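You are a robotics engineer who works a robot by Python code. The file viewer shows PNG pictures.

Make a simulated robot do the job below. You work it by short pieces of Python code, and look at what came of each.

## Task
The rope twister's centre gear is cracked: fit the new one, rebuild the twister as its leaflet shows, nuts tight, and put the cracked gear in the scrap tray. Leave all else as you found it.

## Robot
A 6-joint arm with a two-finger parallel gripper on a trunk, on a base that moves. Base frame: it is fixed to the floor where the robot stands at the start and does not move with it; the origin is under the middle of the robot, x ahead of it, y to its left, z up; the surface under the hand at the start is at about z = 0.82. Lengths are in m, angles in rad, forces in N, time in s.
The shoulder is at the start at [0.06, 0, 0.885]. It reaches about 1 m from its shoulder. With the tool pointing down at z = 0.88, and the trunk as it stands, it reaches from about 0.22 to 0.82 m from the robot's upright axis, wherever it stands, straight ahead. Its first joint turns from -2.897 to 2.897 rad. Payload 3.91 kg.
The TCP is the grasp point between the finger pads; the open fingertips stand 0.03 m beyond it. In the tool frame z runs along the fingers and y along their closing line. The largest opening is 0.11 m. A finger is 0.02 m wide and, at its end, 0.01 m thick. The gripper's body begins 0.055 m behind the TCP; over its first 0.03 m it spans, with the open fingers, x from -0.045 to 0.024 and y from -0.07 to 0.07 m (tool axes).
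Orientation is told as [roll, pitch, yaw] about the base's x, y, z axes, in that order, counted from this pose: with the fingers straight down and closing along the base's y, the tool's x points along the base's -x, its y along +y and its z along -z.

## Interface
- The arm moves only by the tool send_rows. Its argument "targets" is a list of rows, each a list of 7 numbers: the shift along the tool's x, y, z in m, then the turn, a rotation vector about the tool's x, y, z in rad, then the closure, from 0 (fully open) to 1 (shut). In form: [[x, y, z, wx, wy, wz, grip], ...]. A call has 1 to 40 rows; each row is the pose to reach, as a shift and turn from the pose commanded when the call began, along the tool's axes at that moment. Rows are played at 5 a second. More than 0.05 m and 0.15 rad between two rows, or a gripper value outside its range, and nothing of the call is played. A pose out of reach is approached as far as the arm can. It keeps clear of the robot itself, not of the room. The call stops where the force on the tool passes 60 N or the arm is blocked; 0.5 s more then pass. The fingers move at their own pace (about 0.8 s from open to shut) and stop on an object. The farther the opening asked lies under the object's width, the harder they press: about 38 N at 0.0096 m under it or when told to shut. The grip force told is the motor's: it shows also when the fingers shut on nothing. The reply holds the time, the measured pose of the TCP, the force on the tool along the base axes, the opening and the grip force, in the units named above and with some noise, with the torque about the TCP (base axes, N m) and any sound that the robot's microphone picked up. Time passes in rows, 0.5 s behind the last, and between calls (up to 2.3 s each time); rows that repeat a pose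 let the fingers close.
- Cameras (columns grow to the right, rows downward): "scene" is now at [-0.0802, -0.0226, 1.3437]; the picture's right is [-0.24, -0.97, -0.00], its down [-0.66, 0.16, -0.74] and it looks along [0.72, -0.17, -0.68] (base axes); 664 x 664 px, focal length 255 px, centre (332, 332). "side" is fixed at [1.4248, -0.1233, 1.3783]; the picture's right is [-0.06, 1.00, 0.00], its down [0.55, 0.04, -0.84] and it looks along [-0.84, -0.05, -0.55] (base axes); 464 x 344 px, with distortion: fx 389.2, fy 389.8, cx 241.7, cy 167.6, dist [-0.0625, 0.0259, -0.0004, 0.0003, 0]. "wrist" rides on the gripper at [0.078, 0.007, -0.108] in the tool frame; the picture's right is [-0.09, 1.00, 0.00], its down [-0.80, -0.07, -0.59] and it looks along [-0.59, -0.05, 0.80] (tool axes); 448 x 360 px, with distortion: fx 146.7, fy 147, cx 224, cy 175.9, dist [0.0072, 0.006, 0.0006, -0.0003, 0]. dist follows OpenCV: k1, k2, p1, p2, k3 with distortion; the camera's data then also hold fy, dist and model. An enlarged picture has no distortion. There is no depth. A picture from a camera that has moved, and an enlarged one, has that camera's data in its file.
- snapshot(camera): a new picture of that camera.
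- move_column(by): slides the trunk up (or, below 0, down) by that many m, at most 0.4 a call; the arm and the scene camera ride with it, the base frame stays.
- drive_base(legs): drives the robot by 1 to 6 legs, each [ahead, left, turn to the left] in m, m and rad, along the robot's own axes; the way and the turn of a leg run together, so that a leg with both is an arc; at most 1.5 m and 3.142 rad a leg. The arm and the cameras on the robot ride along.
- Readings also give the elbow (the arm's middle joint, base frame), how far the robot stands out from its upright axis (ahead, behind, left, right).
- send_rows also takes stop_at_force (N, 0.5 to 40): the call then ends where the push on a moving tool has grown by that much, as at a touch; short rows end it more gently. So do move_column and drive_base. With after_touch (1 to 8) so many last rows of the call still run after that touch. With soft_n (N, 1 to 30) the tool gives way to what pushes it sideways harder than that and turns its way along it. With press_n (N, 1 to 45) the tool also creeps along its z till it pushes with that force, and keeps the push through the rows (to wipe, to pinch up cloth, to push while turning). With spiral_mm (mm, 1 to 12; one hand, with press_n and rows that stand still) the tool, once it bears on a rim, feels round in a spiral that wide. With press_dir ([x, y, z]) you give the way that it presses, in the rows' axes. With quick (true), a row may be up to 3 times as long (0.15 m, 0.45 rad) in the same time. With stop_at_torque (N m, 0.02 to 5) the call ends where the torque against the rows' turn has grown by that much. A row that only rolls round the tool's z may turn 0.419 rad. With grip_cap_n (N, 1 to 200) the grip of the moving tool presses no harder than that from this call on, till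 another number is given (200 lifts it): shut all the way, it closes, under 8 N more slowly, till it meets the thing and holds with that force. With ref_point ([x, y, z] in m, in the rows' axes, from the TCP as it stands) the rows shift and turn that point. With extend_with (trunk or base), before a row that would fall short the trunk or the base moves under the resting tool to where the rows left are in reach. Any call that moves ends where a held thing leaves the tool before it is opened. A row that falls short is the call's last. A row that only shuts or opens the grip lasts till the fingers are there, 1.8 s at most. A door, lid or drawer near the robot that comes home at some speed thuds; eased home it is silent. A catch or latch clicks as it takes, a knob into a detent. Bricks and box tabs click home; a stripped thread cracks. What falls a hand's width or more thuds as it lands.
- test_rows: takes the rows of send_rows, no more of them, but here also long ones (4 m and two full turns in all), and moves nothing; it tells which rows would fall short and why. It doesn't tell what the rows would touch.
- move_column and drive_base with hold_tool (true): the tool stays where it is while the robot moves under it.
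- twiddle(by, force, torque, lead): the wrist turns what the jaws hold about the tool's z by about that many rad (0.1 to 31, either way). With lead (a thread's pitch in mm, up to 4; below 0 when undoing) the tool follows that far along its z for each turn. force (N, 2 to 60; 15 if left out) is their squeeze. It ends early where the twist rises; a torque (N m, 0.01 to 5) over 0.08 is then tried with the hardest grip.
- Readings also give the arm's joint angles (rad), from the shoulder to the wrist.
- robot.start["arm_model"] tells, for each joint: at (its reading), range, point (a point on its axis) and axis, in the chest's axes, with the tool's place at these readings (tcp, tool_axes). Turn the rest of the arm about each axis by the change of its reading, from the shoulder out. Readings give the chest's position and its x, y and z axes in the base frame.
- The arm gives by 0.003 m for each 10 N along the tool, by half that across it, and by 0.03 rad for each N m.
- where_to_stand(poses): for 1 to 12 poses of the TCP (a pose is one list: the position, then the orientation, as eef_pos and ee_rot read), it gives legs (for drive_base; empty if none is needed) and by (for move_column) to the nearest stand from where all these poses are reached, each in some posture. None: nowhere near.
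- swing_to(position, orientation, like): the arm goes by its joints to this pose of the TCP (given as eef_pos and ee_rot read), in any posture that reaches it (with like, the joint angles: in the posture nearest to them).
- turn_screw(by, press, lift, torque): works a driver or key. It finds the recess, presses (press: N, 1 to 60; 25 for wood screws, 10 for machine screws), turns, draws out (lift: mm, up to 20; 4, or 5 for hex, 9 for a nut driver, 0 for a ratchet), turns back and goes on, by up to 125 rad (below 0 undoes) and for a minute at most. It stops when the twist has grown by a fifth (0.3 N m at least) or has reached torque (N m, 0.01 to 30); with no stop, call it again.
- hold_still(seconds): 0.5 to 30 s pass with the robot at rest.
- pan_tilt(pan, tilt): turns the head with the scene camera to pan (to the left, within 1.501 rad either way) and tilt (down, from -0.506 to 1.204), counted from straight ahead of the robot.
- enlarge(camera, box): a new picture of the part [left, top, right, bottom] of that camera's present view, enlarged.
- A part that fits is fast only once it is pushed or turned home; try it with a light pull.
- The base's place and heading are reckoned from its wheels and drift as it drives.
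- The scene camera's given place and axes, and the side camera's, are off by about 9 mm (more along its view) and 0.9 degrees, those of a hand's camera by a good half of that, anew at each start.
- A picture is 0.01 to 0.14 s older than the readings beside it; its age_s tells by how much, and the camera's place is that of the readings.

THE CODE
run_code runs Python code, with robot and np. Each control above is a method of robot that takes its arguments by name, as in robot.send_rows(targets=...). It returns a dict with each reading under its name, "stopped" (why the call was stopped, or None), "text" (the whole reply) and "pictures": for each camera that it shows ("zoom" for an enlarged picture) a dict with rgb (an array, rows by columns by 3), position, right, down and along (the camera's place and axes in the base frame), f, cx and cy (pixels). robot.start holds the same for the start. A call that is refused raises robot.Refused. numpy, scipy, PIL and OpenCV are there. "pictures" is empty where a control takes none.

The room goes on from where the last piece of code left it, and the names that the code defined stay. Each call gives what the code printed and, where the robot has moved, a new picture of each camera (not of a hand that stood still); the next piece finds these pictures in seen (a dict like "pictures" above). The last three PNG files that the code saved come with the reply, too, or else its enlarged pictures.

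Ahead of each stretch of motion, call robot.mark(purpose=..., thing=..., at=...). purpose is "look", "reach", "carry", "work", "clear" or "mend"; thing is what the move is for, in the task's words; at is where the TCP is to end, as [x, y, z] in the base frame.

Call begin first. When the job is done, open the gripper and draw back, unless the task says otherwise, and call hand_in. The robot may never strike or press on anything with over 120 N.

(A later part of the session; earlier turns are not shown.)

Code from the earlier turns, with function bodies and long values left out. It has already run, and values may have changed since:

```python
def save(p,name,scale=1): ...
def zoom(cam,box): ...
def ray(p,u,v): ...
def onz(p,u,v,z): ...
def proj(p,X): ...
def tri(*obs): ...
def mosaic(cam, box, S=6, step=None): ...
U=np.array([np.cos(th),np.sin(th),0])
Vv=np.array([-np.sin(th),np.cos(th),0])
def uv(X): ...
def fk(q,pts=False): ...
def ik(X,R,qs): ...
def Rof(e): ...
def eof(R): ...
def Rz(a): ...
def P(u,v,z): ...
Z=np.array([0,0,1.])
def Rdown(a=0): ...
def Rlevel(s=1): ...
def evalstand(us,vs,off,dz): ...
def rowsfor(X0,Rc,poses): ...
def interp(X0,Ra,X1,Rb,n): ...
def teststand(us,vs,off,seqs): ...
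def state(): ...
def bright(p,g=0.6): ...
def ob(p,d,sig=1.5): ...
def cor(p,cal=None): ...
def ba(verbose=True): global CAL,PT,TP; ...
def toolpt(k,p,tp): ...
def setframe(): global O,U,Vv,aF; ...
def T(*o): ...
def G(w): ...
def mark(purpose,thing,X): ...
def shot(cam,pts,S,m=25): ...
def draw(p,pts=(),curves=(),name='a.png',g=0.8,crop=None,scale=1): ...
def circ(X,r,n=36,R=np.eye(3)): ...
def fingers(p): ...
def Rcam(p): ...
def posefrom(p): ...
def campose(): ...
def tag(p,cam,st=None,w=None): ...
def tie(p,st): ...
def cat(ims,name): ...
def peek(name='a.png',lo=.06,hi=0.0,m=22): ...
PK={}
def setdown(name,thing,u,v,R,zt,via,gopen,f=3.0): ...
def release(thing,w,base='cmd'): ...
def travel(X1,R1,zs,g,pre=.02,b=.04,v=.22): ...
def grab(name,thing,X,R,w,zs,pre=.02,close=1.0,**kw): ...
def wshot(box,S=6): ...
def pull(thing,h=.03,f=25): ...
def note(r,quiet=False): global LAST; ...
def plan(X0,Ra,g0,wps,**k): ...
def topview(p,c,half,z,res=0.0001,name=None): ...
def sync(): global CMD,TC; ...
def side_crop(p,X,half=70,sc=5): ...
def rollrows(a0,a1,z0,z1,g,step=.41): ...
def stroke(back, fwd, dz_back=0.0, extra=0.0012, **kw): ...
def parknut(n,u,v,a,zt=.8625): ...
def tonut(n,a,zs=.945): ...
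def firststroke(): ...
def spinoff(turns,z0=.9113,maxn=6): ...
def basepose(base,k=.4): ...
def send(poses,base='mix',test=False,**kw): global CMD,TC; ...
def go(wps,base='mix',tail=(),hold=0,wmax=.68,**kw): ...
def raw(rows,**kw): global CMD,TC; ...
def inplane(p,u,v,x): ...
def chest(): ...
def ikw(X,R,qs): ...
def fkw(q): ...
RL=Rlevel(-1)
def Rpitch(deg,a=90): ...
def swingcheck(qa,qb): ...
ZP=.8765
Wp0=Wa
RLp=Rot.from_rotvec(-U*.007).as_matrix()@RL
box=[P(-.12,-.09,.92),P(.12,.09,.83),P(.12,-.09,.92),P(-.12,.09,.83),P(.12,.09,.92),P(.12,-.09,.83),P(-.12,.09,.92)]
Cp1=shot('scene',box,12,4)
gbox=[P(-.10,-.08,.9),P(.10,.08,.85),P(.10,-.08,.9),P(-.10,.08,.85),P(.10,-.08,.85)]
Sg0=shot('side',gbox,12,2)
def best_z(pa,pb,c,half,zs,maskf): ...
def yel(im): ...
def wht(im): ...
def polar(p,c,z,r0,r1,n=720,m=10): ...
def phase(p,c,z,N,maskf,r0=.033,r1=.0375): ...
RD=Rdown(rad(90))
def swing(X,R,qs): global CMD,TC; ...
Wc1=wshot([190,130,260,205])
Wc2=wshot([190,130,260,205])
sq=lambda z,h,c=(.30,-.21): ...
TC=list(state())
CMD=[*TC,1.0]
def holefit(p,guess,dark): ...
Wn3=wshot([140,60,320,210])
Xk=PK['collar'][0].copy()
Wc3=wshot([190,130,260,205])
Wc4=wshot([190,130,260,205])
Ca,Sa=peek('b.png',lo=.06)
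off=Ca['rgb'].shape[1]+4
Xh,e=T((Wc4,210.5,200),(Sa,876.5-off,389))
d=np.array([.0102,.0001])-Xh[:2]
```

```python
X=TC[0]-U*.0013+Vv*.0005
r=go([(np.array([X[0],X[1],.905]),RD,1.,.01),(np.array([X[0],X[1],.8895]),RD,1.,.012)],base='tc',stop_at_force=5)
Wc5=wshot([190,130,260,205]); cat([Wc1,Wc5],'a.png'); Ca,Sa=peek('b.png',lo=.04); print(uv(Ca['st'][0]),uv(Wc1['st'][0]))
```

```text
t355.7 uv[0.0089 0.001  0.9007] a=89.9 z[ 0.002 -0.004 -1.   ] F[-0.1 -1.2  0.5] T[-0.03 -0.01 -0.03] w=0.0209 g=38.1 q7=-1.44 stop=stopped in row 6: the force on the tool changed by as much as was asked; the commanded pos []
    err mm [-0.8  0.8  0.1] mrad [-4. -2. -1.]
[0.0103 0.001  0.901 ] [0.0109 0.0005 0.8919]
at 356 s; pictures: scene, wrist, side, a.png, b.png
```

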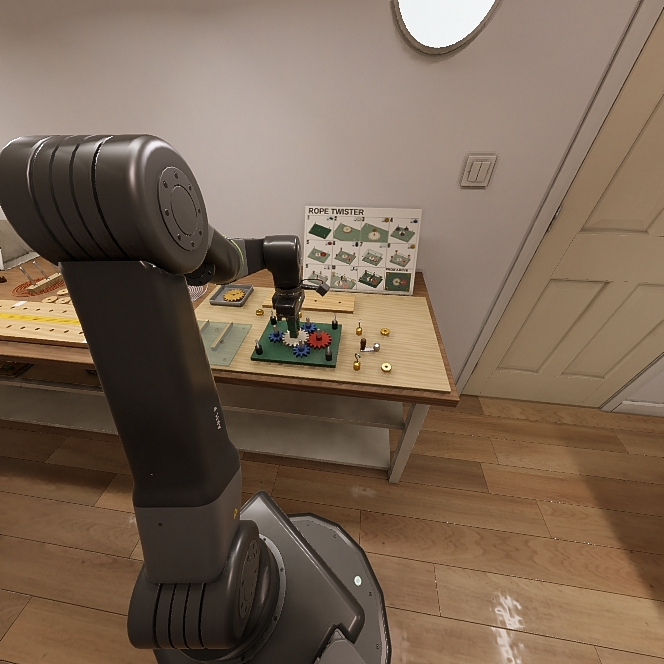

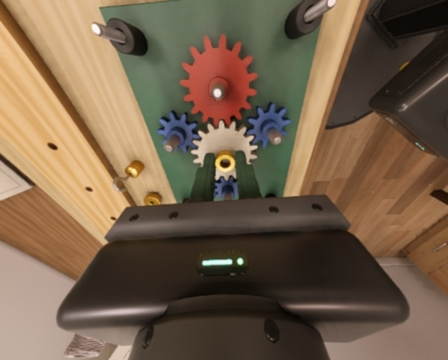

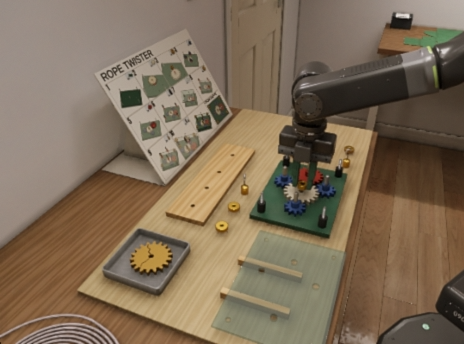

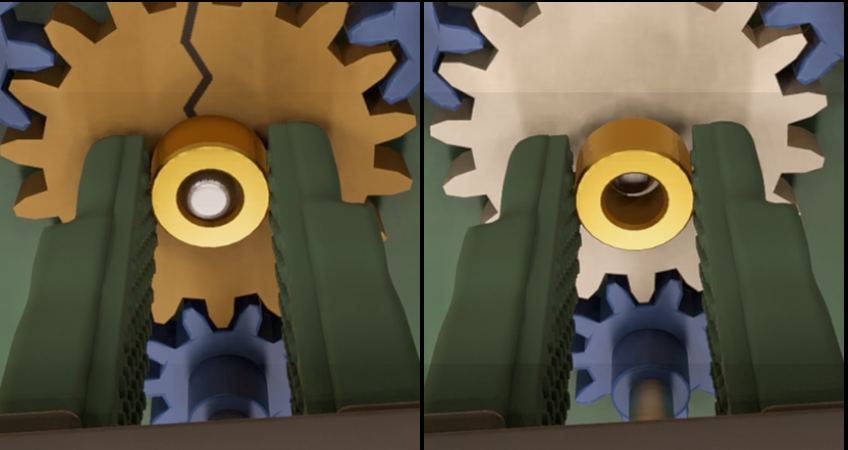

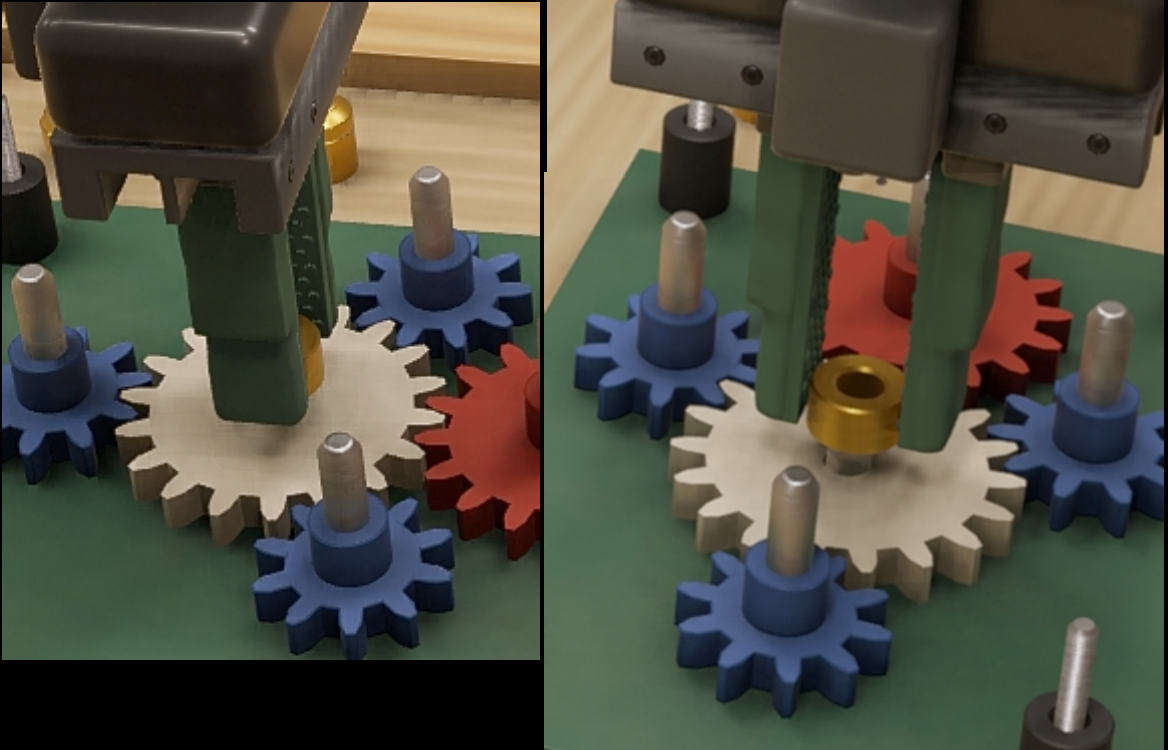

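```python
X=TC[0]-Vv*.0007
r=go([(np.array([X[0],X[1],.899]),RD,1.,.006),(np.array([X[0],X[1],.8895]),RD,1.,.010)],base='tc',stop_at_force=10)
Wc5=wshot([190,130,260,205]); cat([Wc1,Wc5],'a.png'); Ca,Sa=peek('b.png',lo=.04); print(uv(Ca['st'][0]))
```

```text
t357.2 uv[0.0092 0.0006 0.8908] a=90.0 z[ 0.002  0.004 -1.   ] F[ 0.4 -0.6  2.5] T[-0.01 -0.01  0.04] w=0.0209 g=37.2 q7=-1.44 stop= []
    err mm [-0.6  1.1  1.3] mrad [ 4. -2. -0.]
[ 0.0097 -0.0004  0.8919]
at 357 s; pictures: scene, wrist, side, a.png, b.png
```

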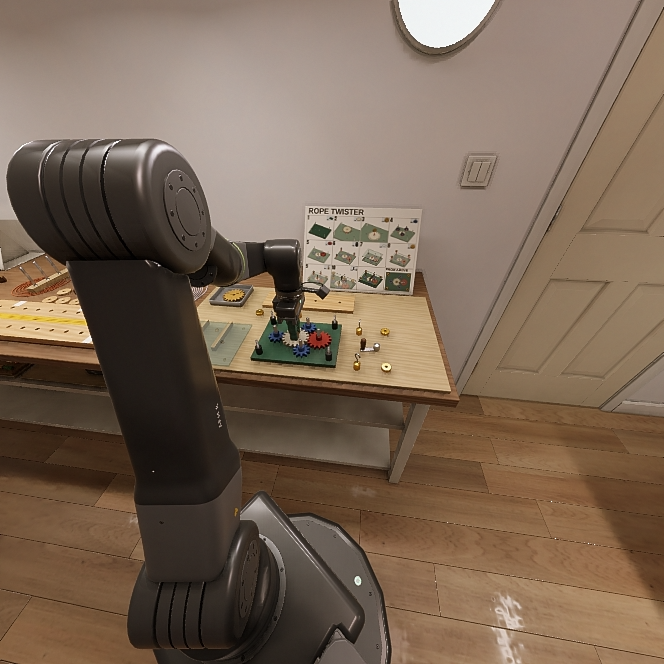

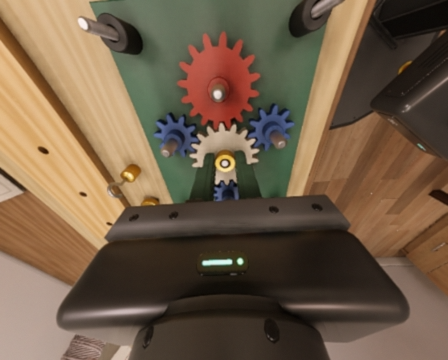

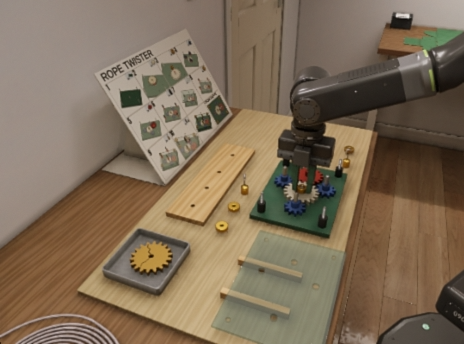

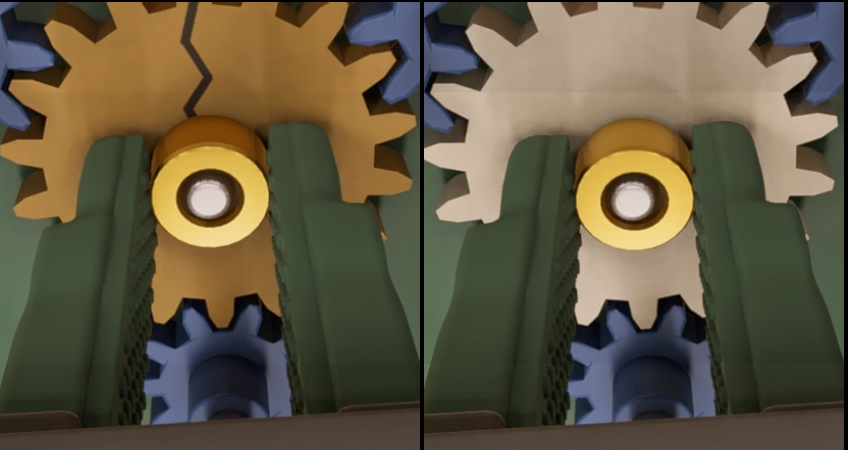

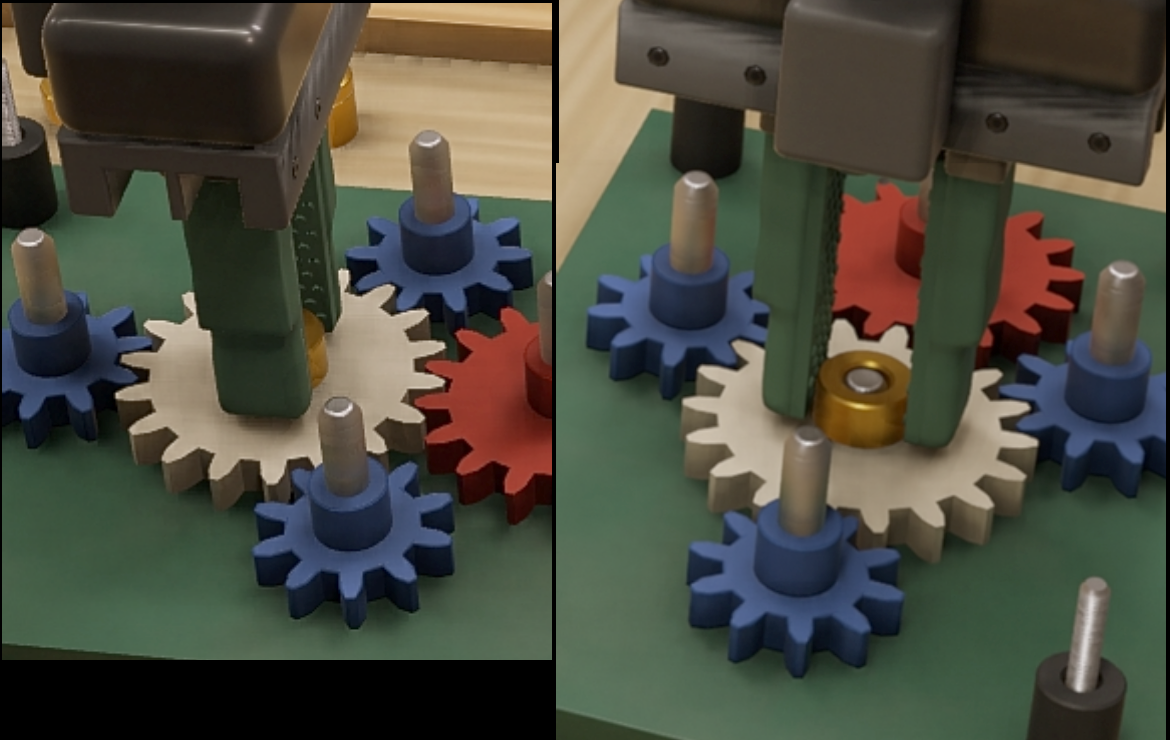

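```python
release('collar',.036)
mark('reach','clear plate',PK['plate'][0])
go([(P(.0102,.001,.94),RD,CMD[2],.15,.01),(P(.03,.02,1.0),Rpitch(12),G(.0108),.2)])
swing(P(.27,.172,.965),RL,[-0.2,.38,0,2.0,1.25,-1.29,-2.26])
go([(P(.2897,.172,.875),RL,CMD[2],.16,.02),(P(.2897,.165,.8512),RL,CMD[2],.07)])
Wa=wshot([190,60,270,210]); save(Wa,'a.png'); print(uv(Wa['st'][0]))
Cn=shot('scene',gbox+[P(.1,.08,.9),P(-.1,.08,.9)],16,2); Sn=shot('side',gbox+[P(.1,.08,.9),P(-.1,.08,.9)],12,2); save(Cn,'b.png'); save(Sn,'c.png')
```

```text
t358.1 uv[0.0094 0.0001 0.8886] a=90.0 z[ 0.002  0.006 -1.   ] F[ 0.5 -0.   0.8] T[0.01 0.04 0.01] w=0.0358 g=0.0 q7=-1.438 stop= ['mean force: [-0.2, 0.12, 1.84]']
    err mm [-0.3  0.6 -0.9] mrad [ 6. -2. -0.]
t359.7 uv[0.0298 0.021  0.9997] a=89.9 z[-0.001 -0.207 -0.978] F[-0.1 -0.7  0. ] T[-0.01 -0.01  0.01] w=0.0108 g=0.1 q7=-1.36 stop= []
    err mm [-0.2  1.  -0.3] mrad [ 0.  1. -1.]
dip 0.965 2.762127418588132e-10
t363.9 uv[0.2699 0.1704 0.9647] a=90.1 z[ 0.002 -1.    -0.003] F[ 0.5  0.9 -0.4] T[0.01 0.03 0.  ] w=0.0108 g=0.0 q7=-2.307 stop= []
[-0.208, 0.391, 0.0, 1.974, 1.286, -1.299, -2.307]
t365.9 uv[0.2915 0.1655 0.8512] a=90.1 z[ 0.002 -1.    -0.003] F[-0.6 -0.5 -0.4] T[ 0.02  0.01 -0.01] w=0.0108 g=0.1 q7=-1.96 stop= []
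    err mm [1.8 0.5 0. ] mrad [3. 0. 2.]
[0.2914 0.1655 0.8501]
at 366 s; pictures: scene, wrist, side, a.png, b.png, c.png
```

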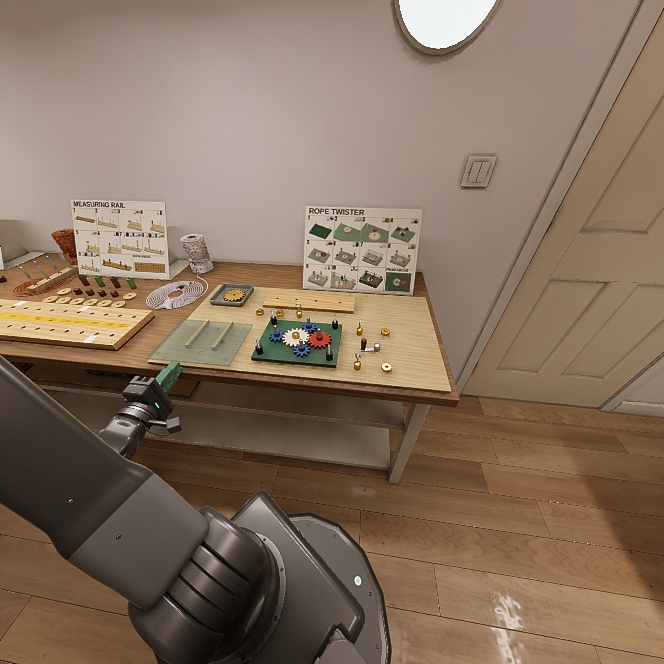

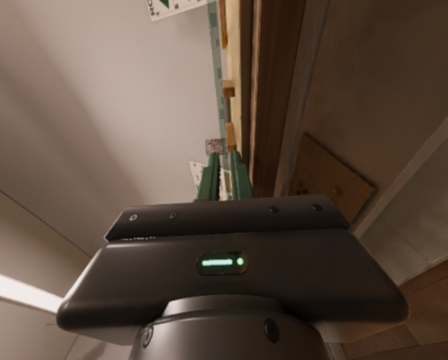

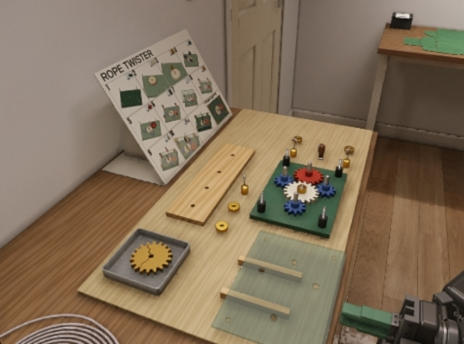

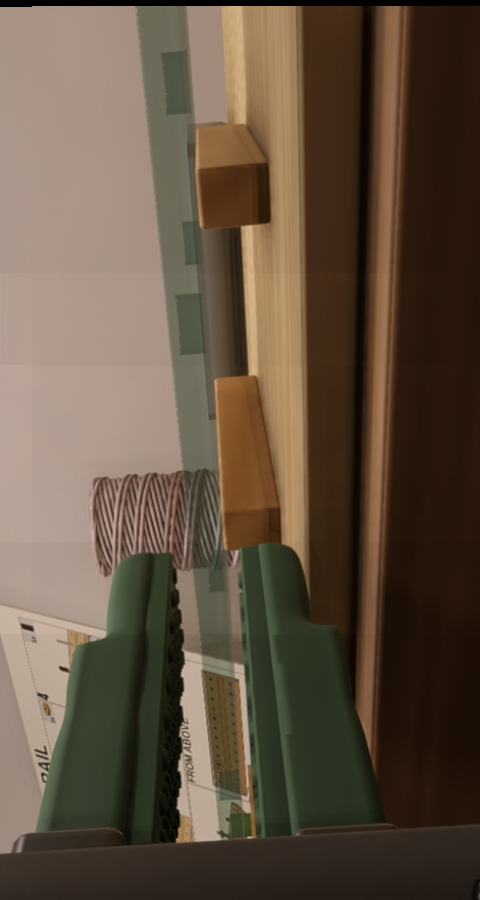

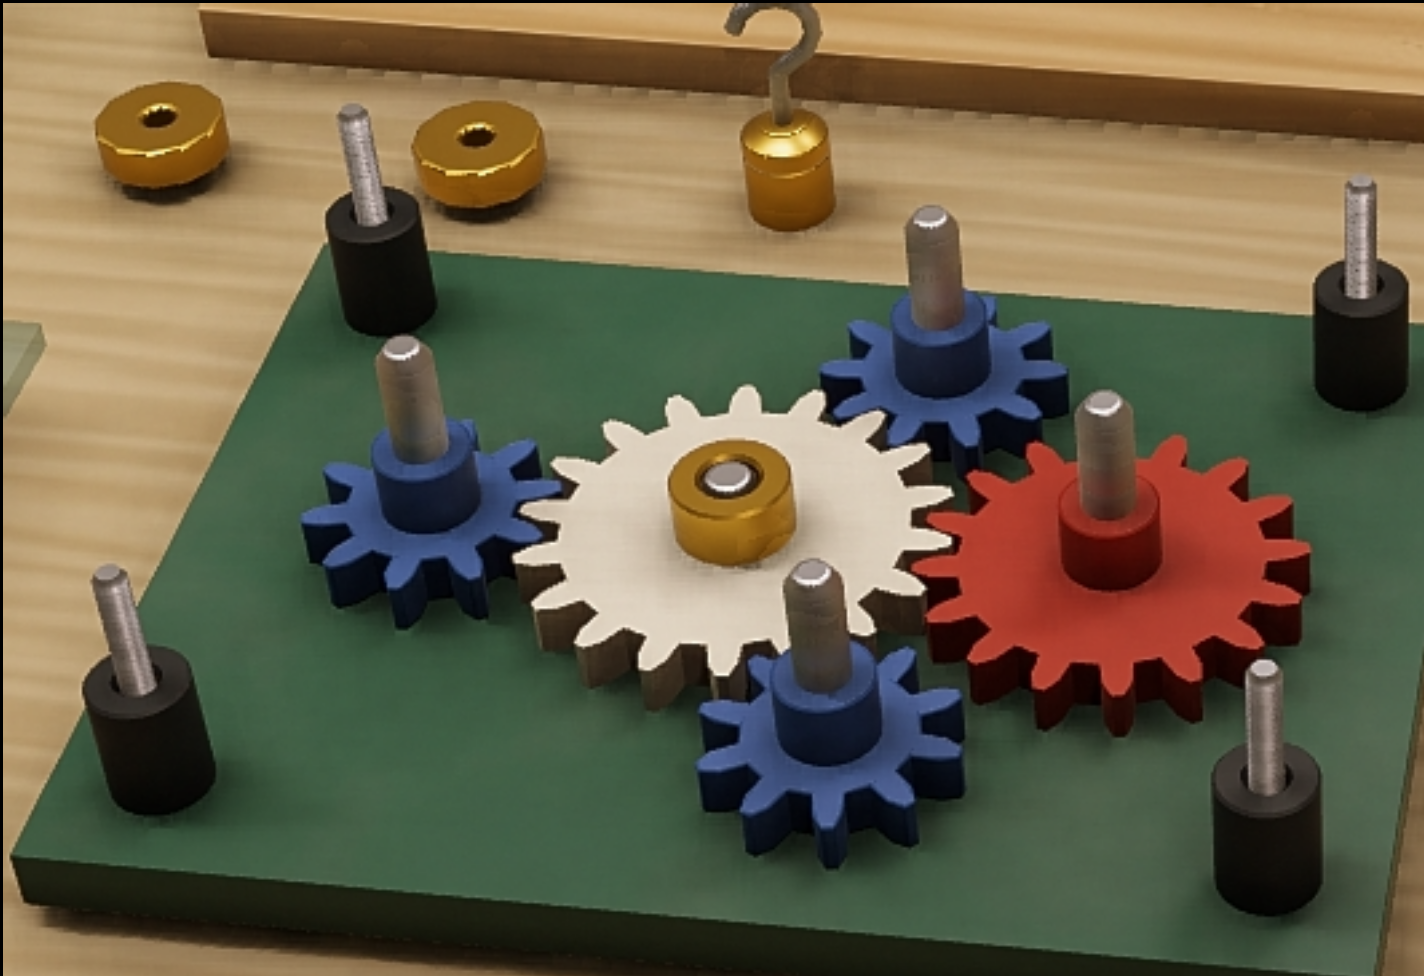

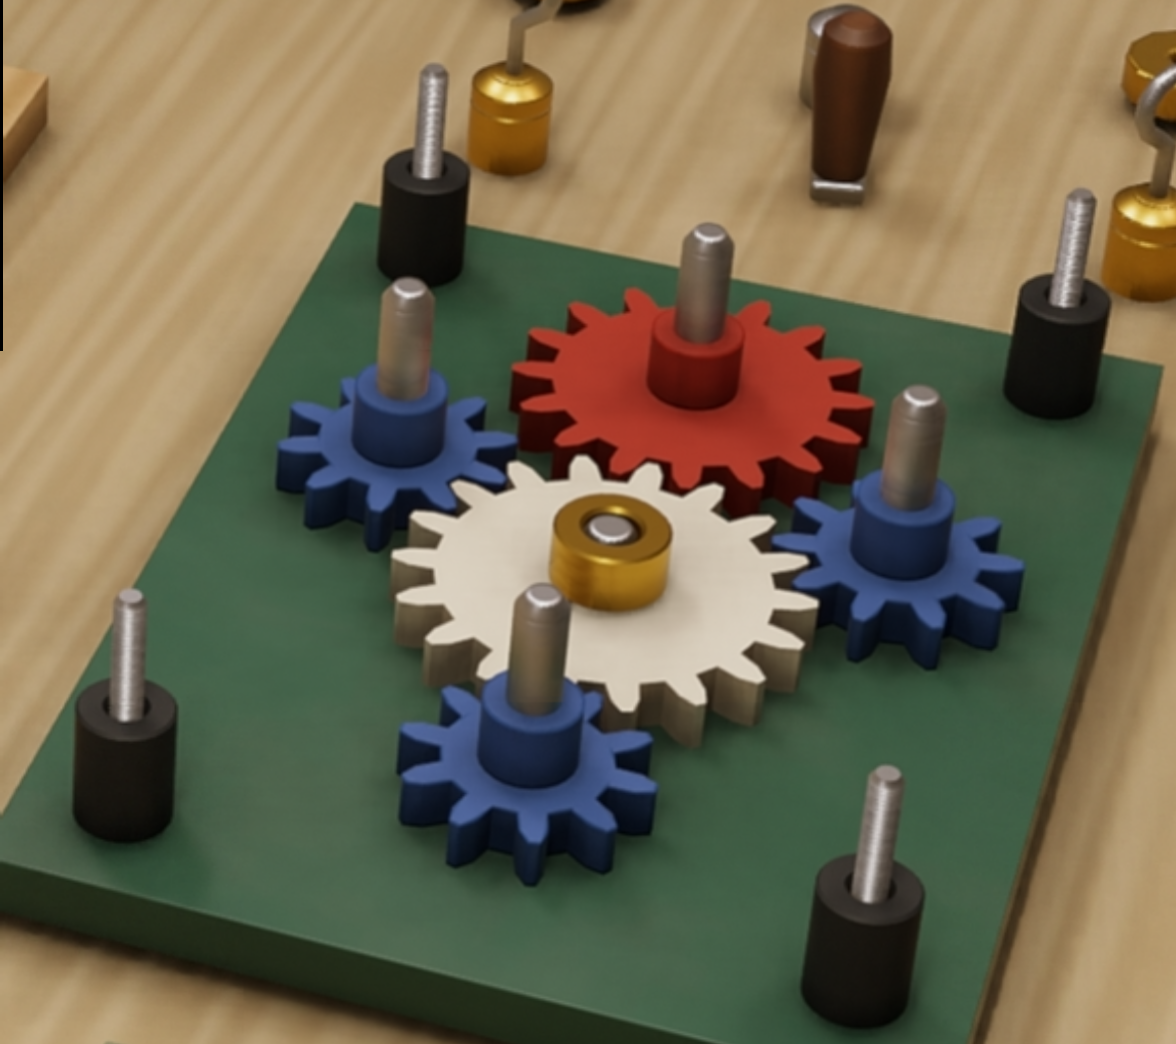

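```python
PINS={}
for n,a,b in(('s1',(1360,181),(433,70)),('s2',(352,109),(130,595)),('s3',(108,570),(886,773)),('s4',(1264,666),(1080,195)),('A',(401,346),(543,594)),('B',(930,215),(409,287)),('C',(812,571),(921,396)),('R',(1103,401),(708,232))):
    PINS[n],e=T((Cn,*a),(Sn,*b)); print(n,PINS[n],e)
r=go([(P(.2895,.126,.8512),RL,CMD[2],.03)],stop_at_force=4)
if not r['stopped']:
    r=send([(TC[0],TC[1],1.0)]*2,'tc')
Wa=wshot([170,20,290,210]); cat([Wp0,Wa],'a.png'); print(uv(Wa['st'][0]))
```

```text
s1 [-0.094  -0.0648  0.8962] [0.0, 0.0]
s2 [ 0.0947 -0.0643  0.8967] [0.0001, 0.0001]
s3 [0.0946 0.0648 0.8969] [0.0, 0.0]
s4 [-0.0943  0.0644  0.8966] [0.0002, 0.0002]
A [0.0657 0.0004 0.8947] [0.0, 0.0]
B [-0.018  -0.0477  0.8946] [0.0, 0.0]
C [-0.018   0.0488  0.8945] [0.0001, 0.0001]
R [-0.0577  0.0002  0.8945] [0.0, 0.0]
t368.6 uv[0.2896 0.1272 0.8515] a=90.1 z[ 0.002 -1.     0.004] F[ 0.7 -0.2  0. ] T[ 0.02 -0.02 -0.01] w=0.0108 g=0.1 q7=-1.972 stop= []
    err mm [0.1 1.2 0.3] mrad [-4.  1.  2.]
t369.6 uv[0.2887 0.1274 0.8509] a=90.1 z[ 0.001 -1.    -0.001] F[0.  0.  0.3] T[ 0.05 -0.03  0.04] w=0.0058 g=37.9 q7=-1.974 stop= ['mean force: [0.24, 0.02, -0.21]']
    err mm [-0.8  1.4 -0.3] mrad [1. 0. 1.]
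[0.29   0.1269 0.8505]
at 370 s; pictures: scene, wrist, side, a.png
```

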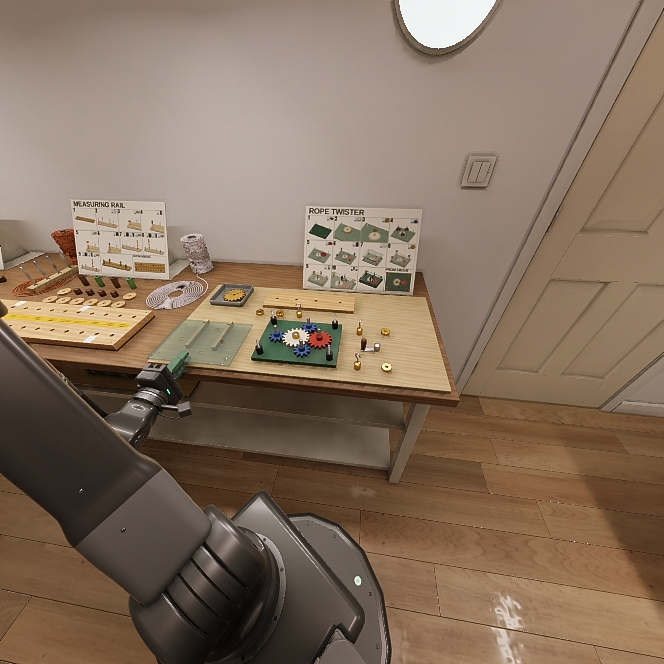

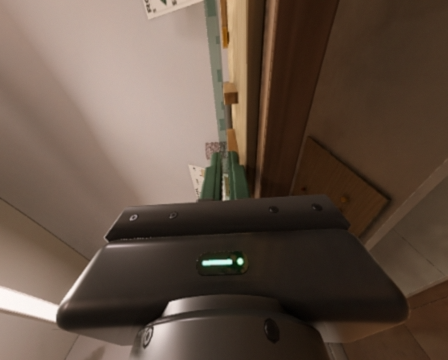

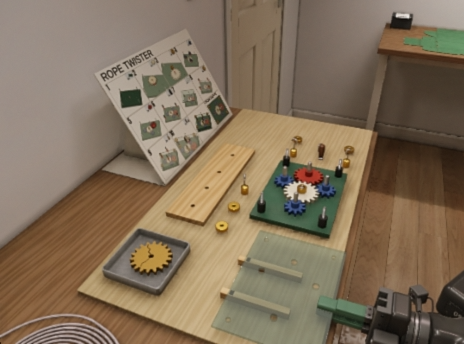

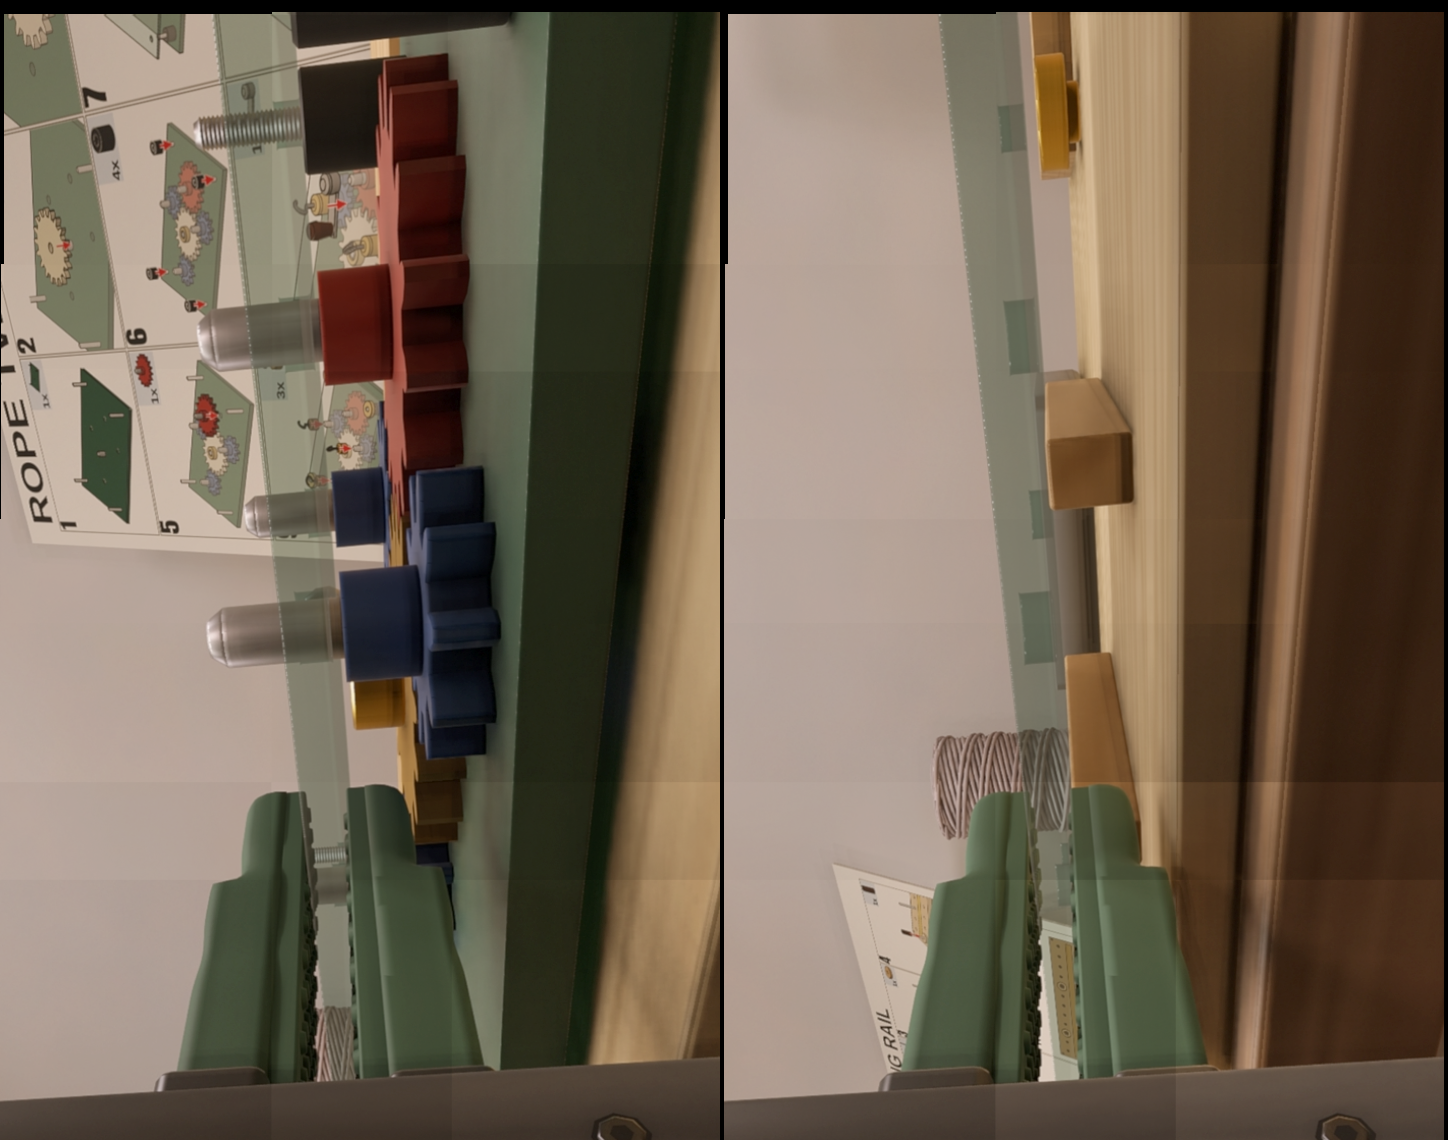

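```python
mark('carry','clear plate',P(.0166,.0888,ZP))
go([(P(.2895,.126,.925),RLp,1.,.10,.03),(P(.0166,.0888,.926),RLp,1.,.15,.012),(P(.0166,.0888,.9065),RLp,1.,.04)])
Cp2=shot('scene',box,12,4); Sp2=shot('side',box,10,4); STp2=state(); print(uv(Cp2['st'][0]),uv(Cp1['st'][0]))
def pinsat(z): return [P(*PINS[k][:2],z) for k in PINS]
zt=Cp2['st'][0][2]+.003
draw(Cp2,pinsat(zt),name='a.png',g=.9); draw(Sp2,pinsat(zt),name='b.png',g=.9)
```

```text
t373.8 uv[0.0157 0.0884 0.9062] a=89.8 z[-0.003 -1.     0.005] F[-0.4  0.4 -3.1] T[ 0.23 -0.06  0.01] w=0.0058 g=38.7 q7=-1.644 stop= []
    err mm [-0.9 -0.4 -0.3] mrad [ 2. -1. -3.]
[0.0175 0.0876 0.9057] [0.019  0.0899 0.9085]
at 374 s; pictures: scene, wrist, side, a.png, b.png
```

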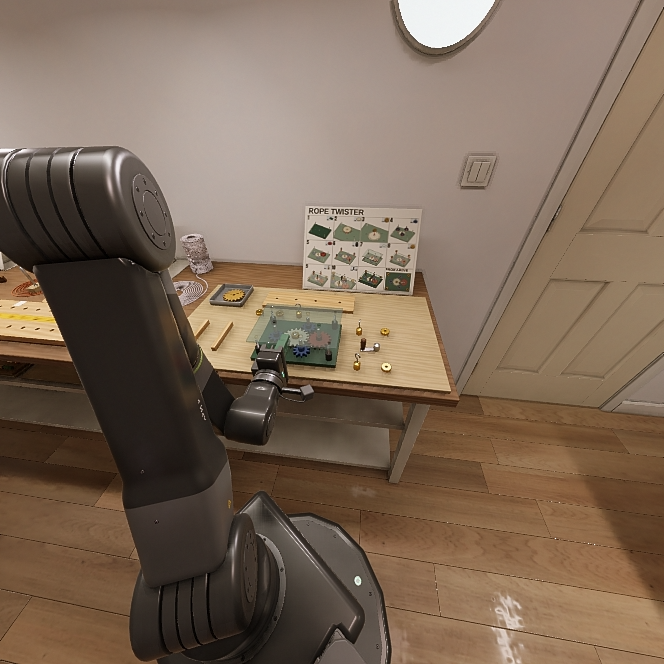

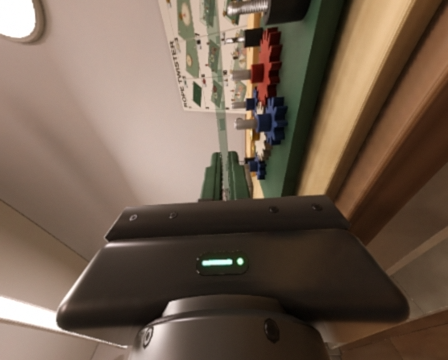

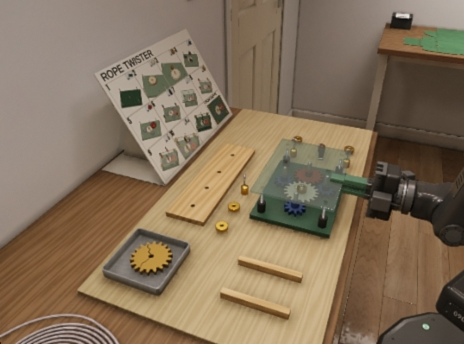

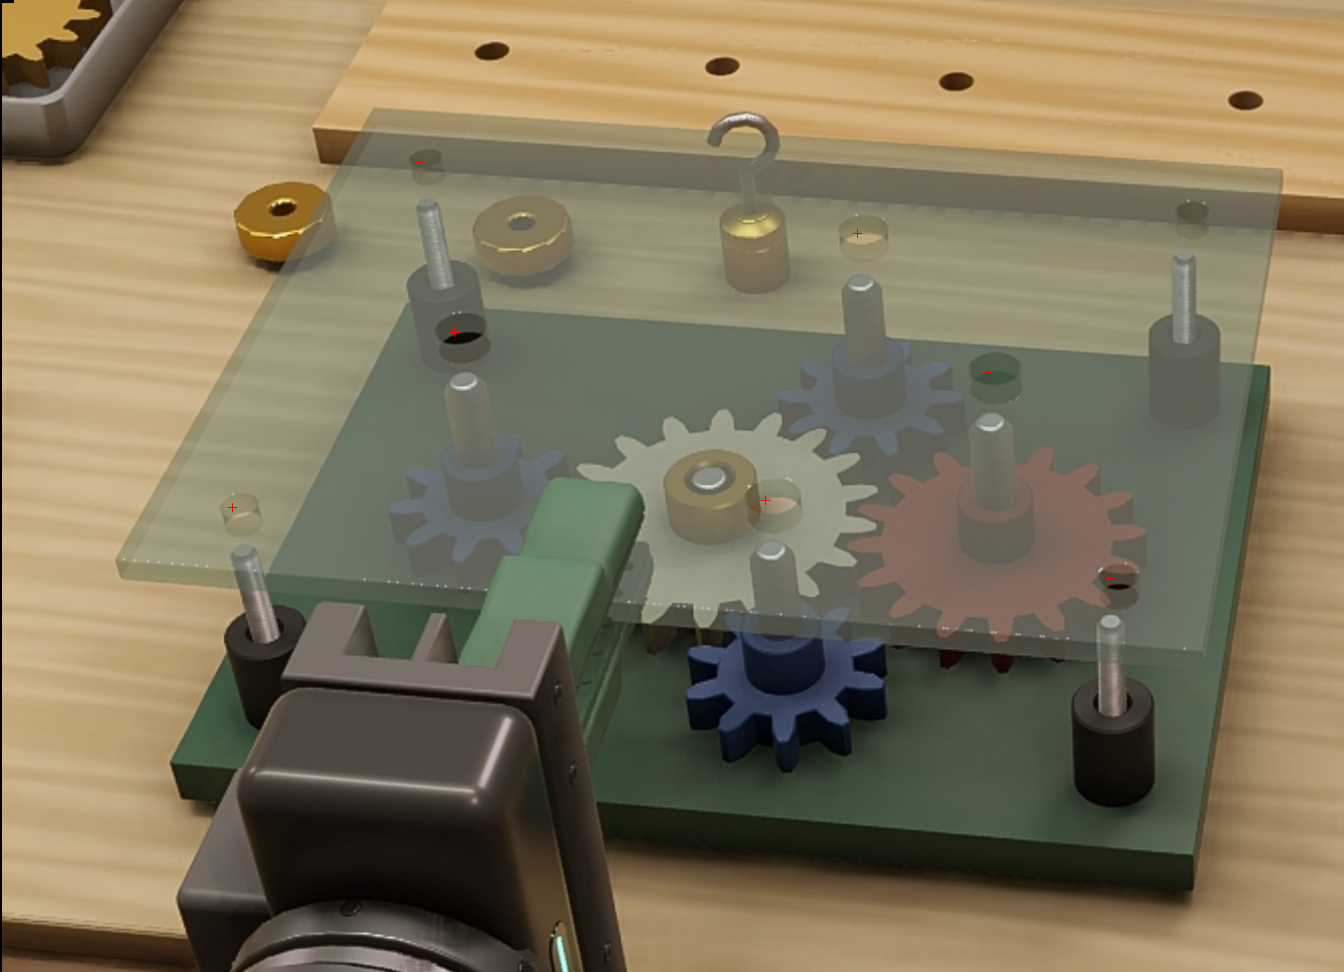

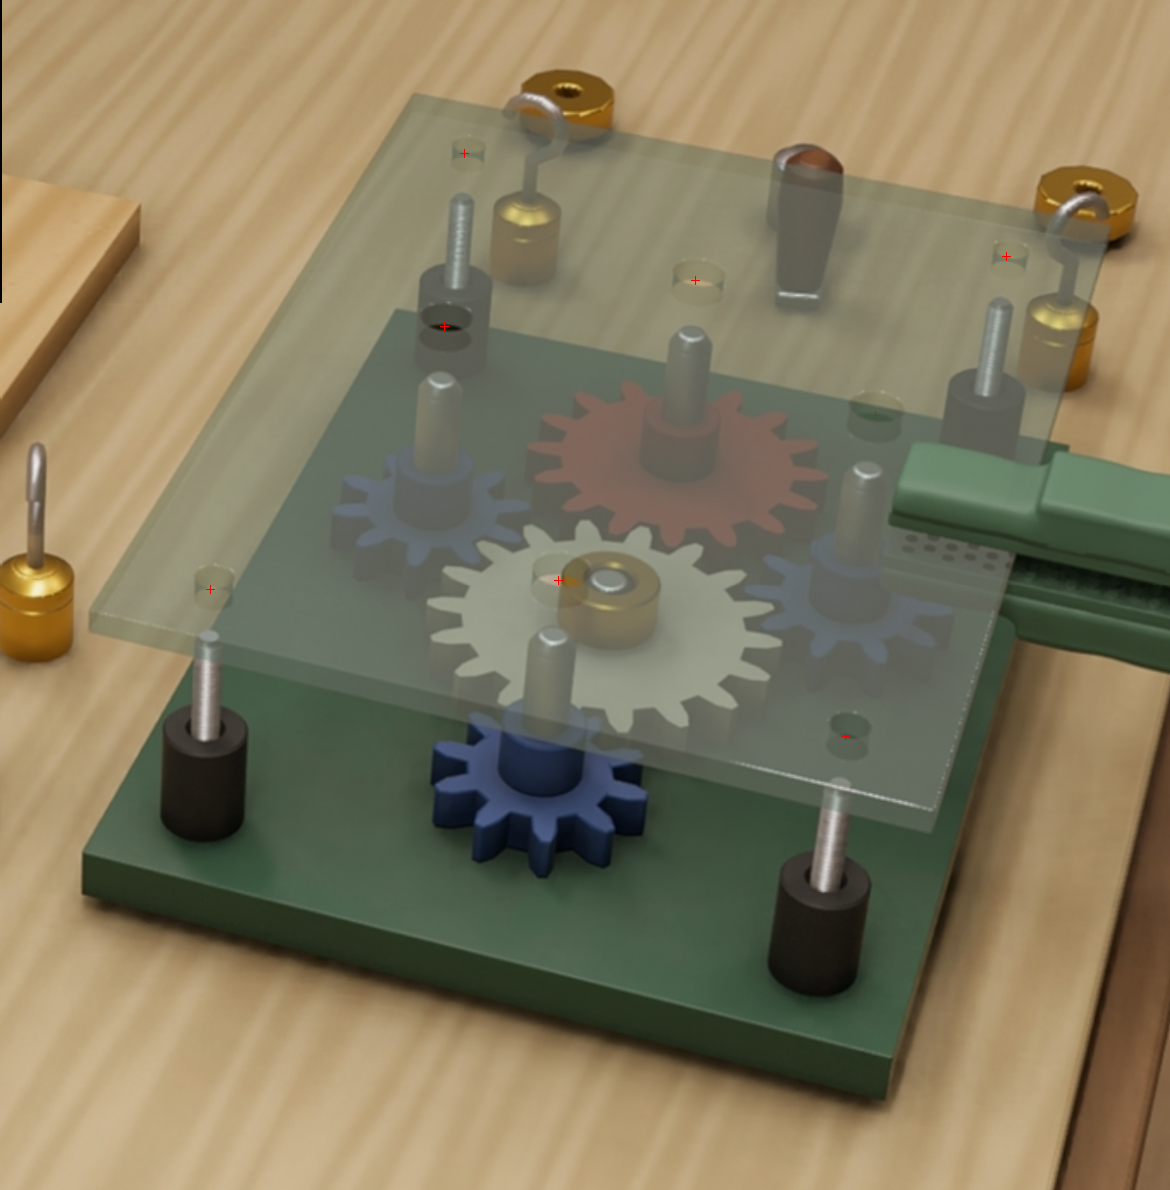

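```python
HH={}
for n,a,b in(('s1',(1192,219),(468,154)),('s2',(427,167),(214,585)),('s3',(241,514),(849,735)),('s4',(1118,584),(1010,256)),('A',(462,337),(559,578)),('B',(864,238),(445,326)),('C',(775,504),(876,416)),('R',(995,378),(698,281))):
    HH[n],e=T((Cp2,*a),(Sp2,*b)); print(n,HH[n],np.round((PINS[n]-HH[n])*1000,1),e)
Hm=np.array([HH[k] for k in PINS]);Pm=np.array([PINS[k] for k in PINS]); tc=uv(state()[0])
A=np.zeros((16,3));A[0::2,0]=1;A[1::2,1]=1;A[0::2,2]=-(Hm[:,1]-tc[1]);A[1::2,2]=Hm[:,0]-tc[0]
sol=np.linalg.lstsq(A,(Pm-Hm)[:,:2].ravel(),rcond=None)[0]; print('shift at TCP mm, yaw mrad',sol*1000)
print('plane',np.linalg.lstsq(np.c_[Hm[:,:2],np.ones(8)],Hm[:,2],rcond=None)[0])
```

```text
s1 [-0.096  -0.0644  0.9076] [  2.   -0.4 -11.4] [0.0, 0.0]
s2 [ 0.0927 -0.064   0.9081] [  2.   -0.3 -11.4] [0.0004, 0.0004]
s3 [0.0927 0.0653 0.9077] [  1.9  -0.5 -10.8] [0.0001, 0.0001]
s4 [-0.0962  0.065   0.908 ] [  1.9  -0.6 -11.4] [0.0001, 0.0001]
A [0.064  0.0003 0.9078] [  1.7   0.1 -13.1] [0.0003, 0.0003]
B [-0.0196 -0.0479  0.9077] [  1.6   0.2 -13.1] [0.0002, 0.0002]
C [-0.0198  0.0487  0.9075] [  1.8   0.1 -13. ] [0.0001, 0.0001]
R [-0.0594  0.0005  0.9076] [  1.7  -0.3 -13.1] [0.0002, 0.0002]
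shift at TCP mm, yaw mrad [ 1.7782 -0.2014  0.5315]
plane [ 0.0008 -0.0004  0.9078]
at 374 s; pictures: none, as the robot has not moved
```

```python
X=TC[0]+U*.0014-Vv*.0002
r=go([(np.array([X[0],X[1],.903]),RLp,1.,.008),(np.array([X[0],X[1],.882]),RLp,1.,.012),(np.array([X[0],X[1],.8735]),RL,1.,.008)],base='tc',stop_at_force=3.5)
Wa=wshot([170,20,290,210]); cat([Wp0,Wa],'a.png'); print(uv(Wa['st'][0]))
Sp3=shot('side',box,10,4); save(Sp3,'b.png')
```

```text
t378.1 uv[0.0169 0.0877 0.8743] a=89.9 z[-0.001 -1.     0.007] F[ 1.1 -1.  -0.2] T[0.21 0.03 0.01] w=0.0058 g=37.9 q7=-1.59 stop=stopped in row 17: the force on the tool changed by as much as was asked; the commanded po []
    err mm [-1.  -0.9 -0. ] mrad [-7.  0. -1.]
[0.0179 0.0889 0.8743]
at 378 s; pictures: scene, wrist, side, a.png, b.png
```

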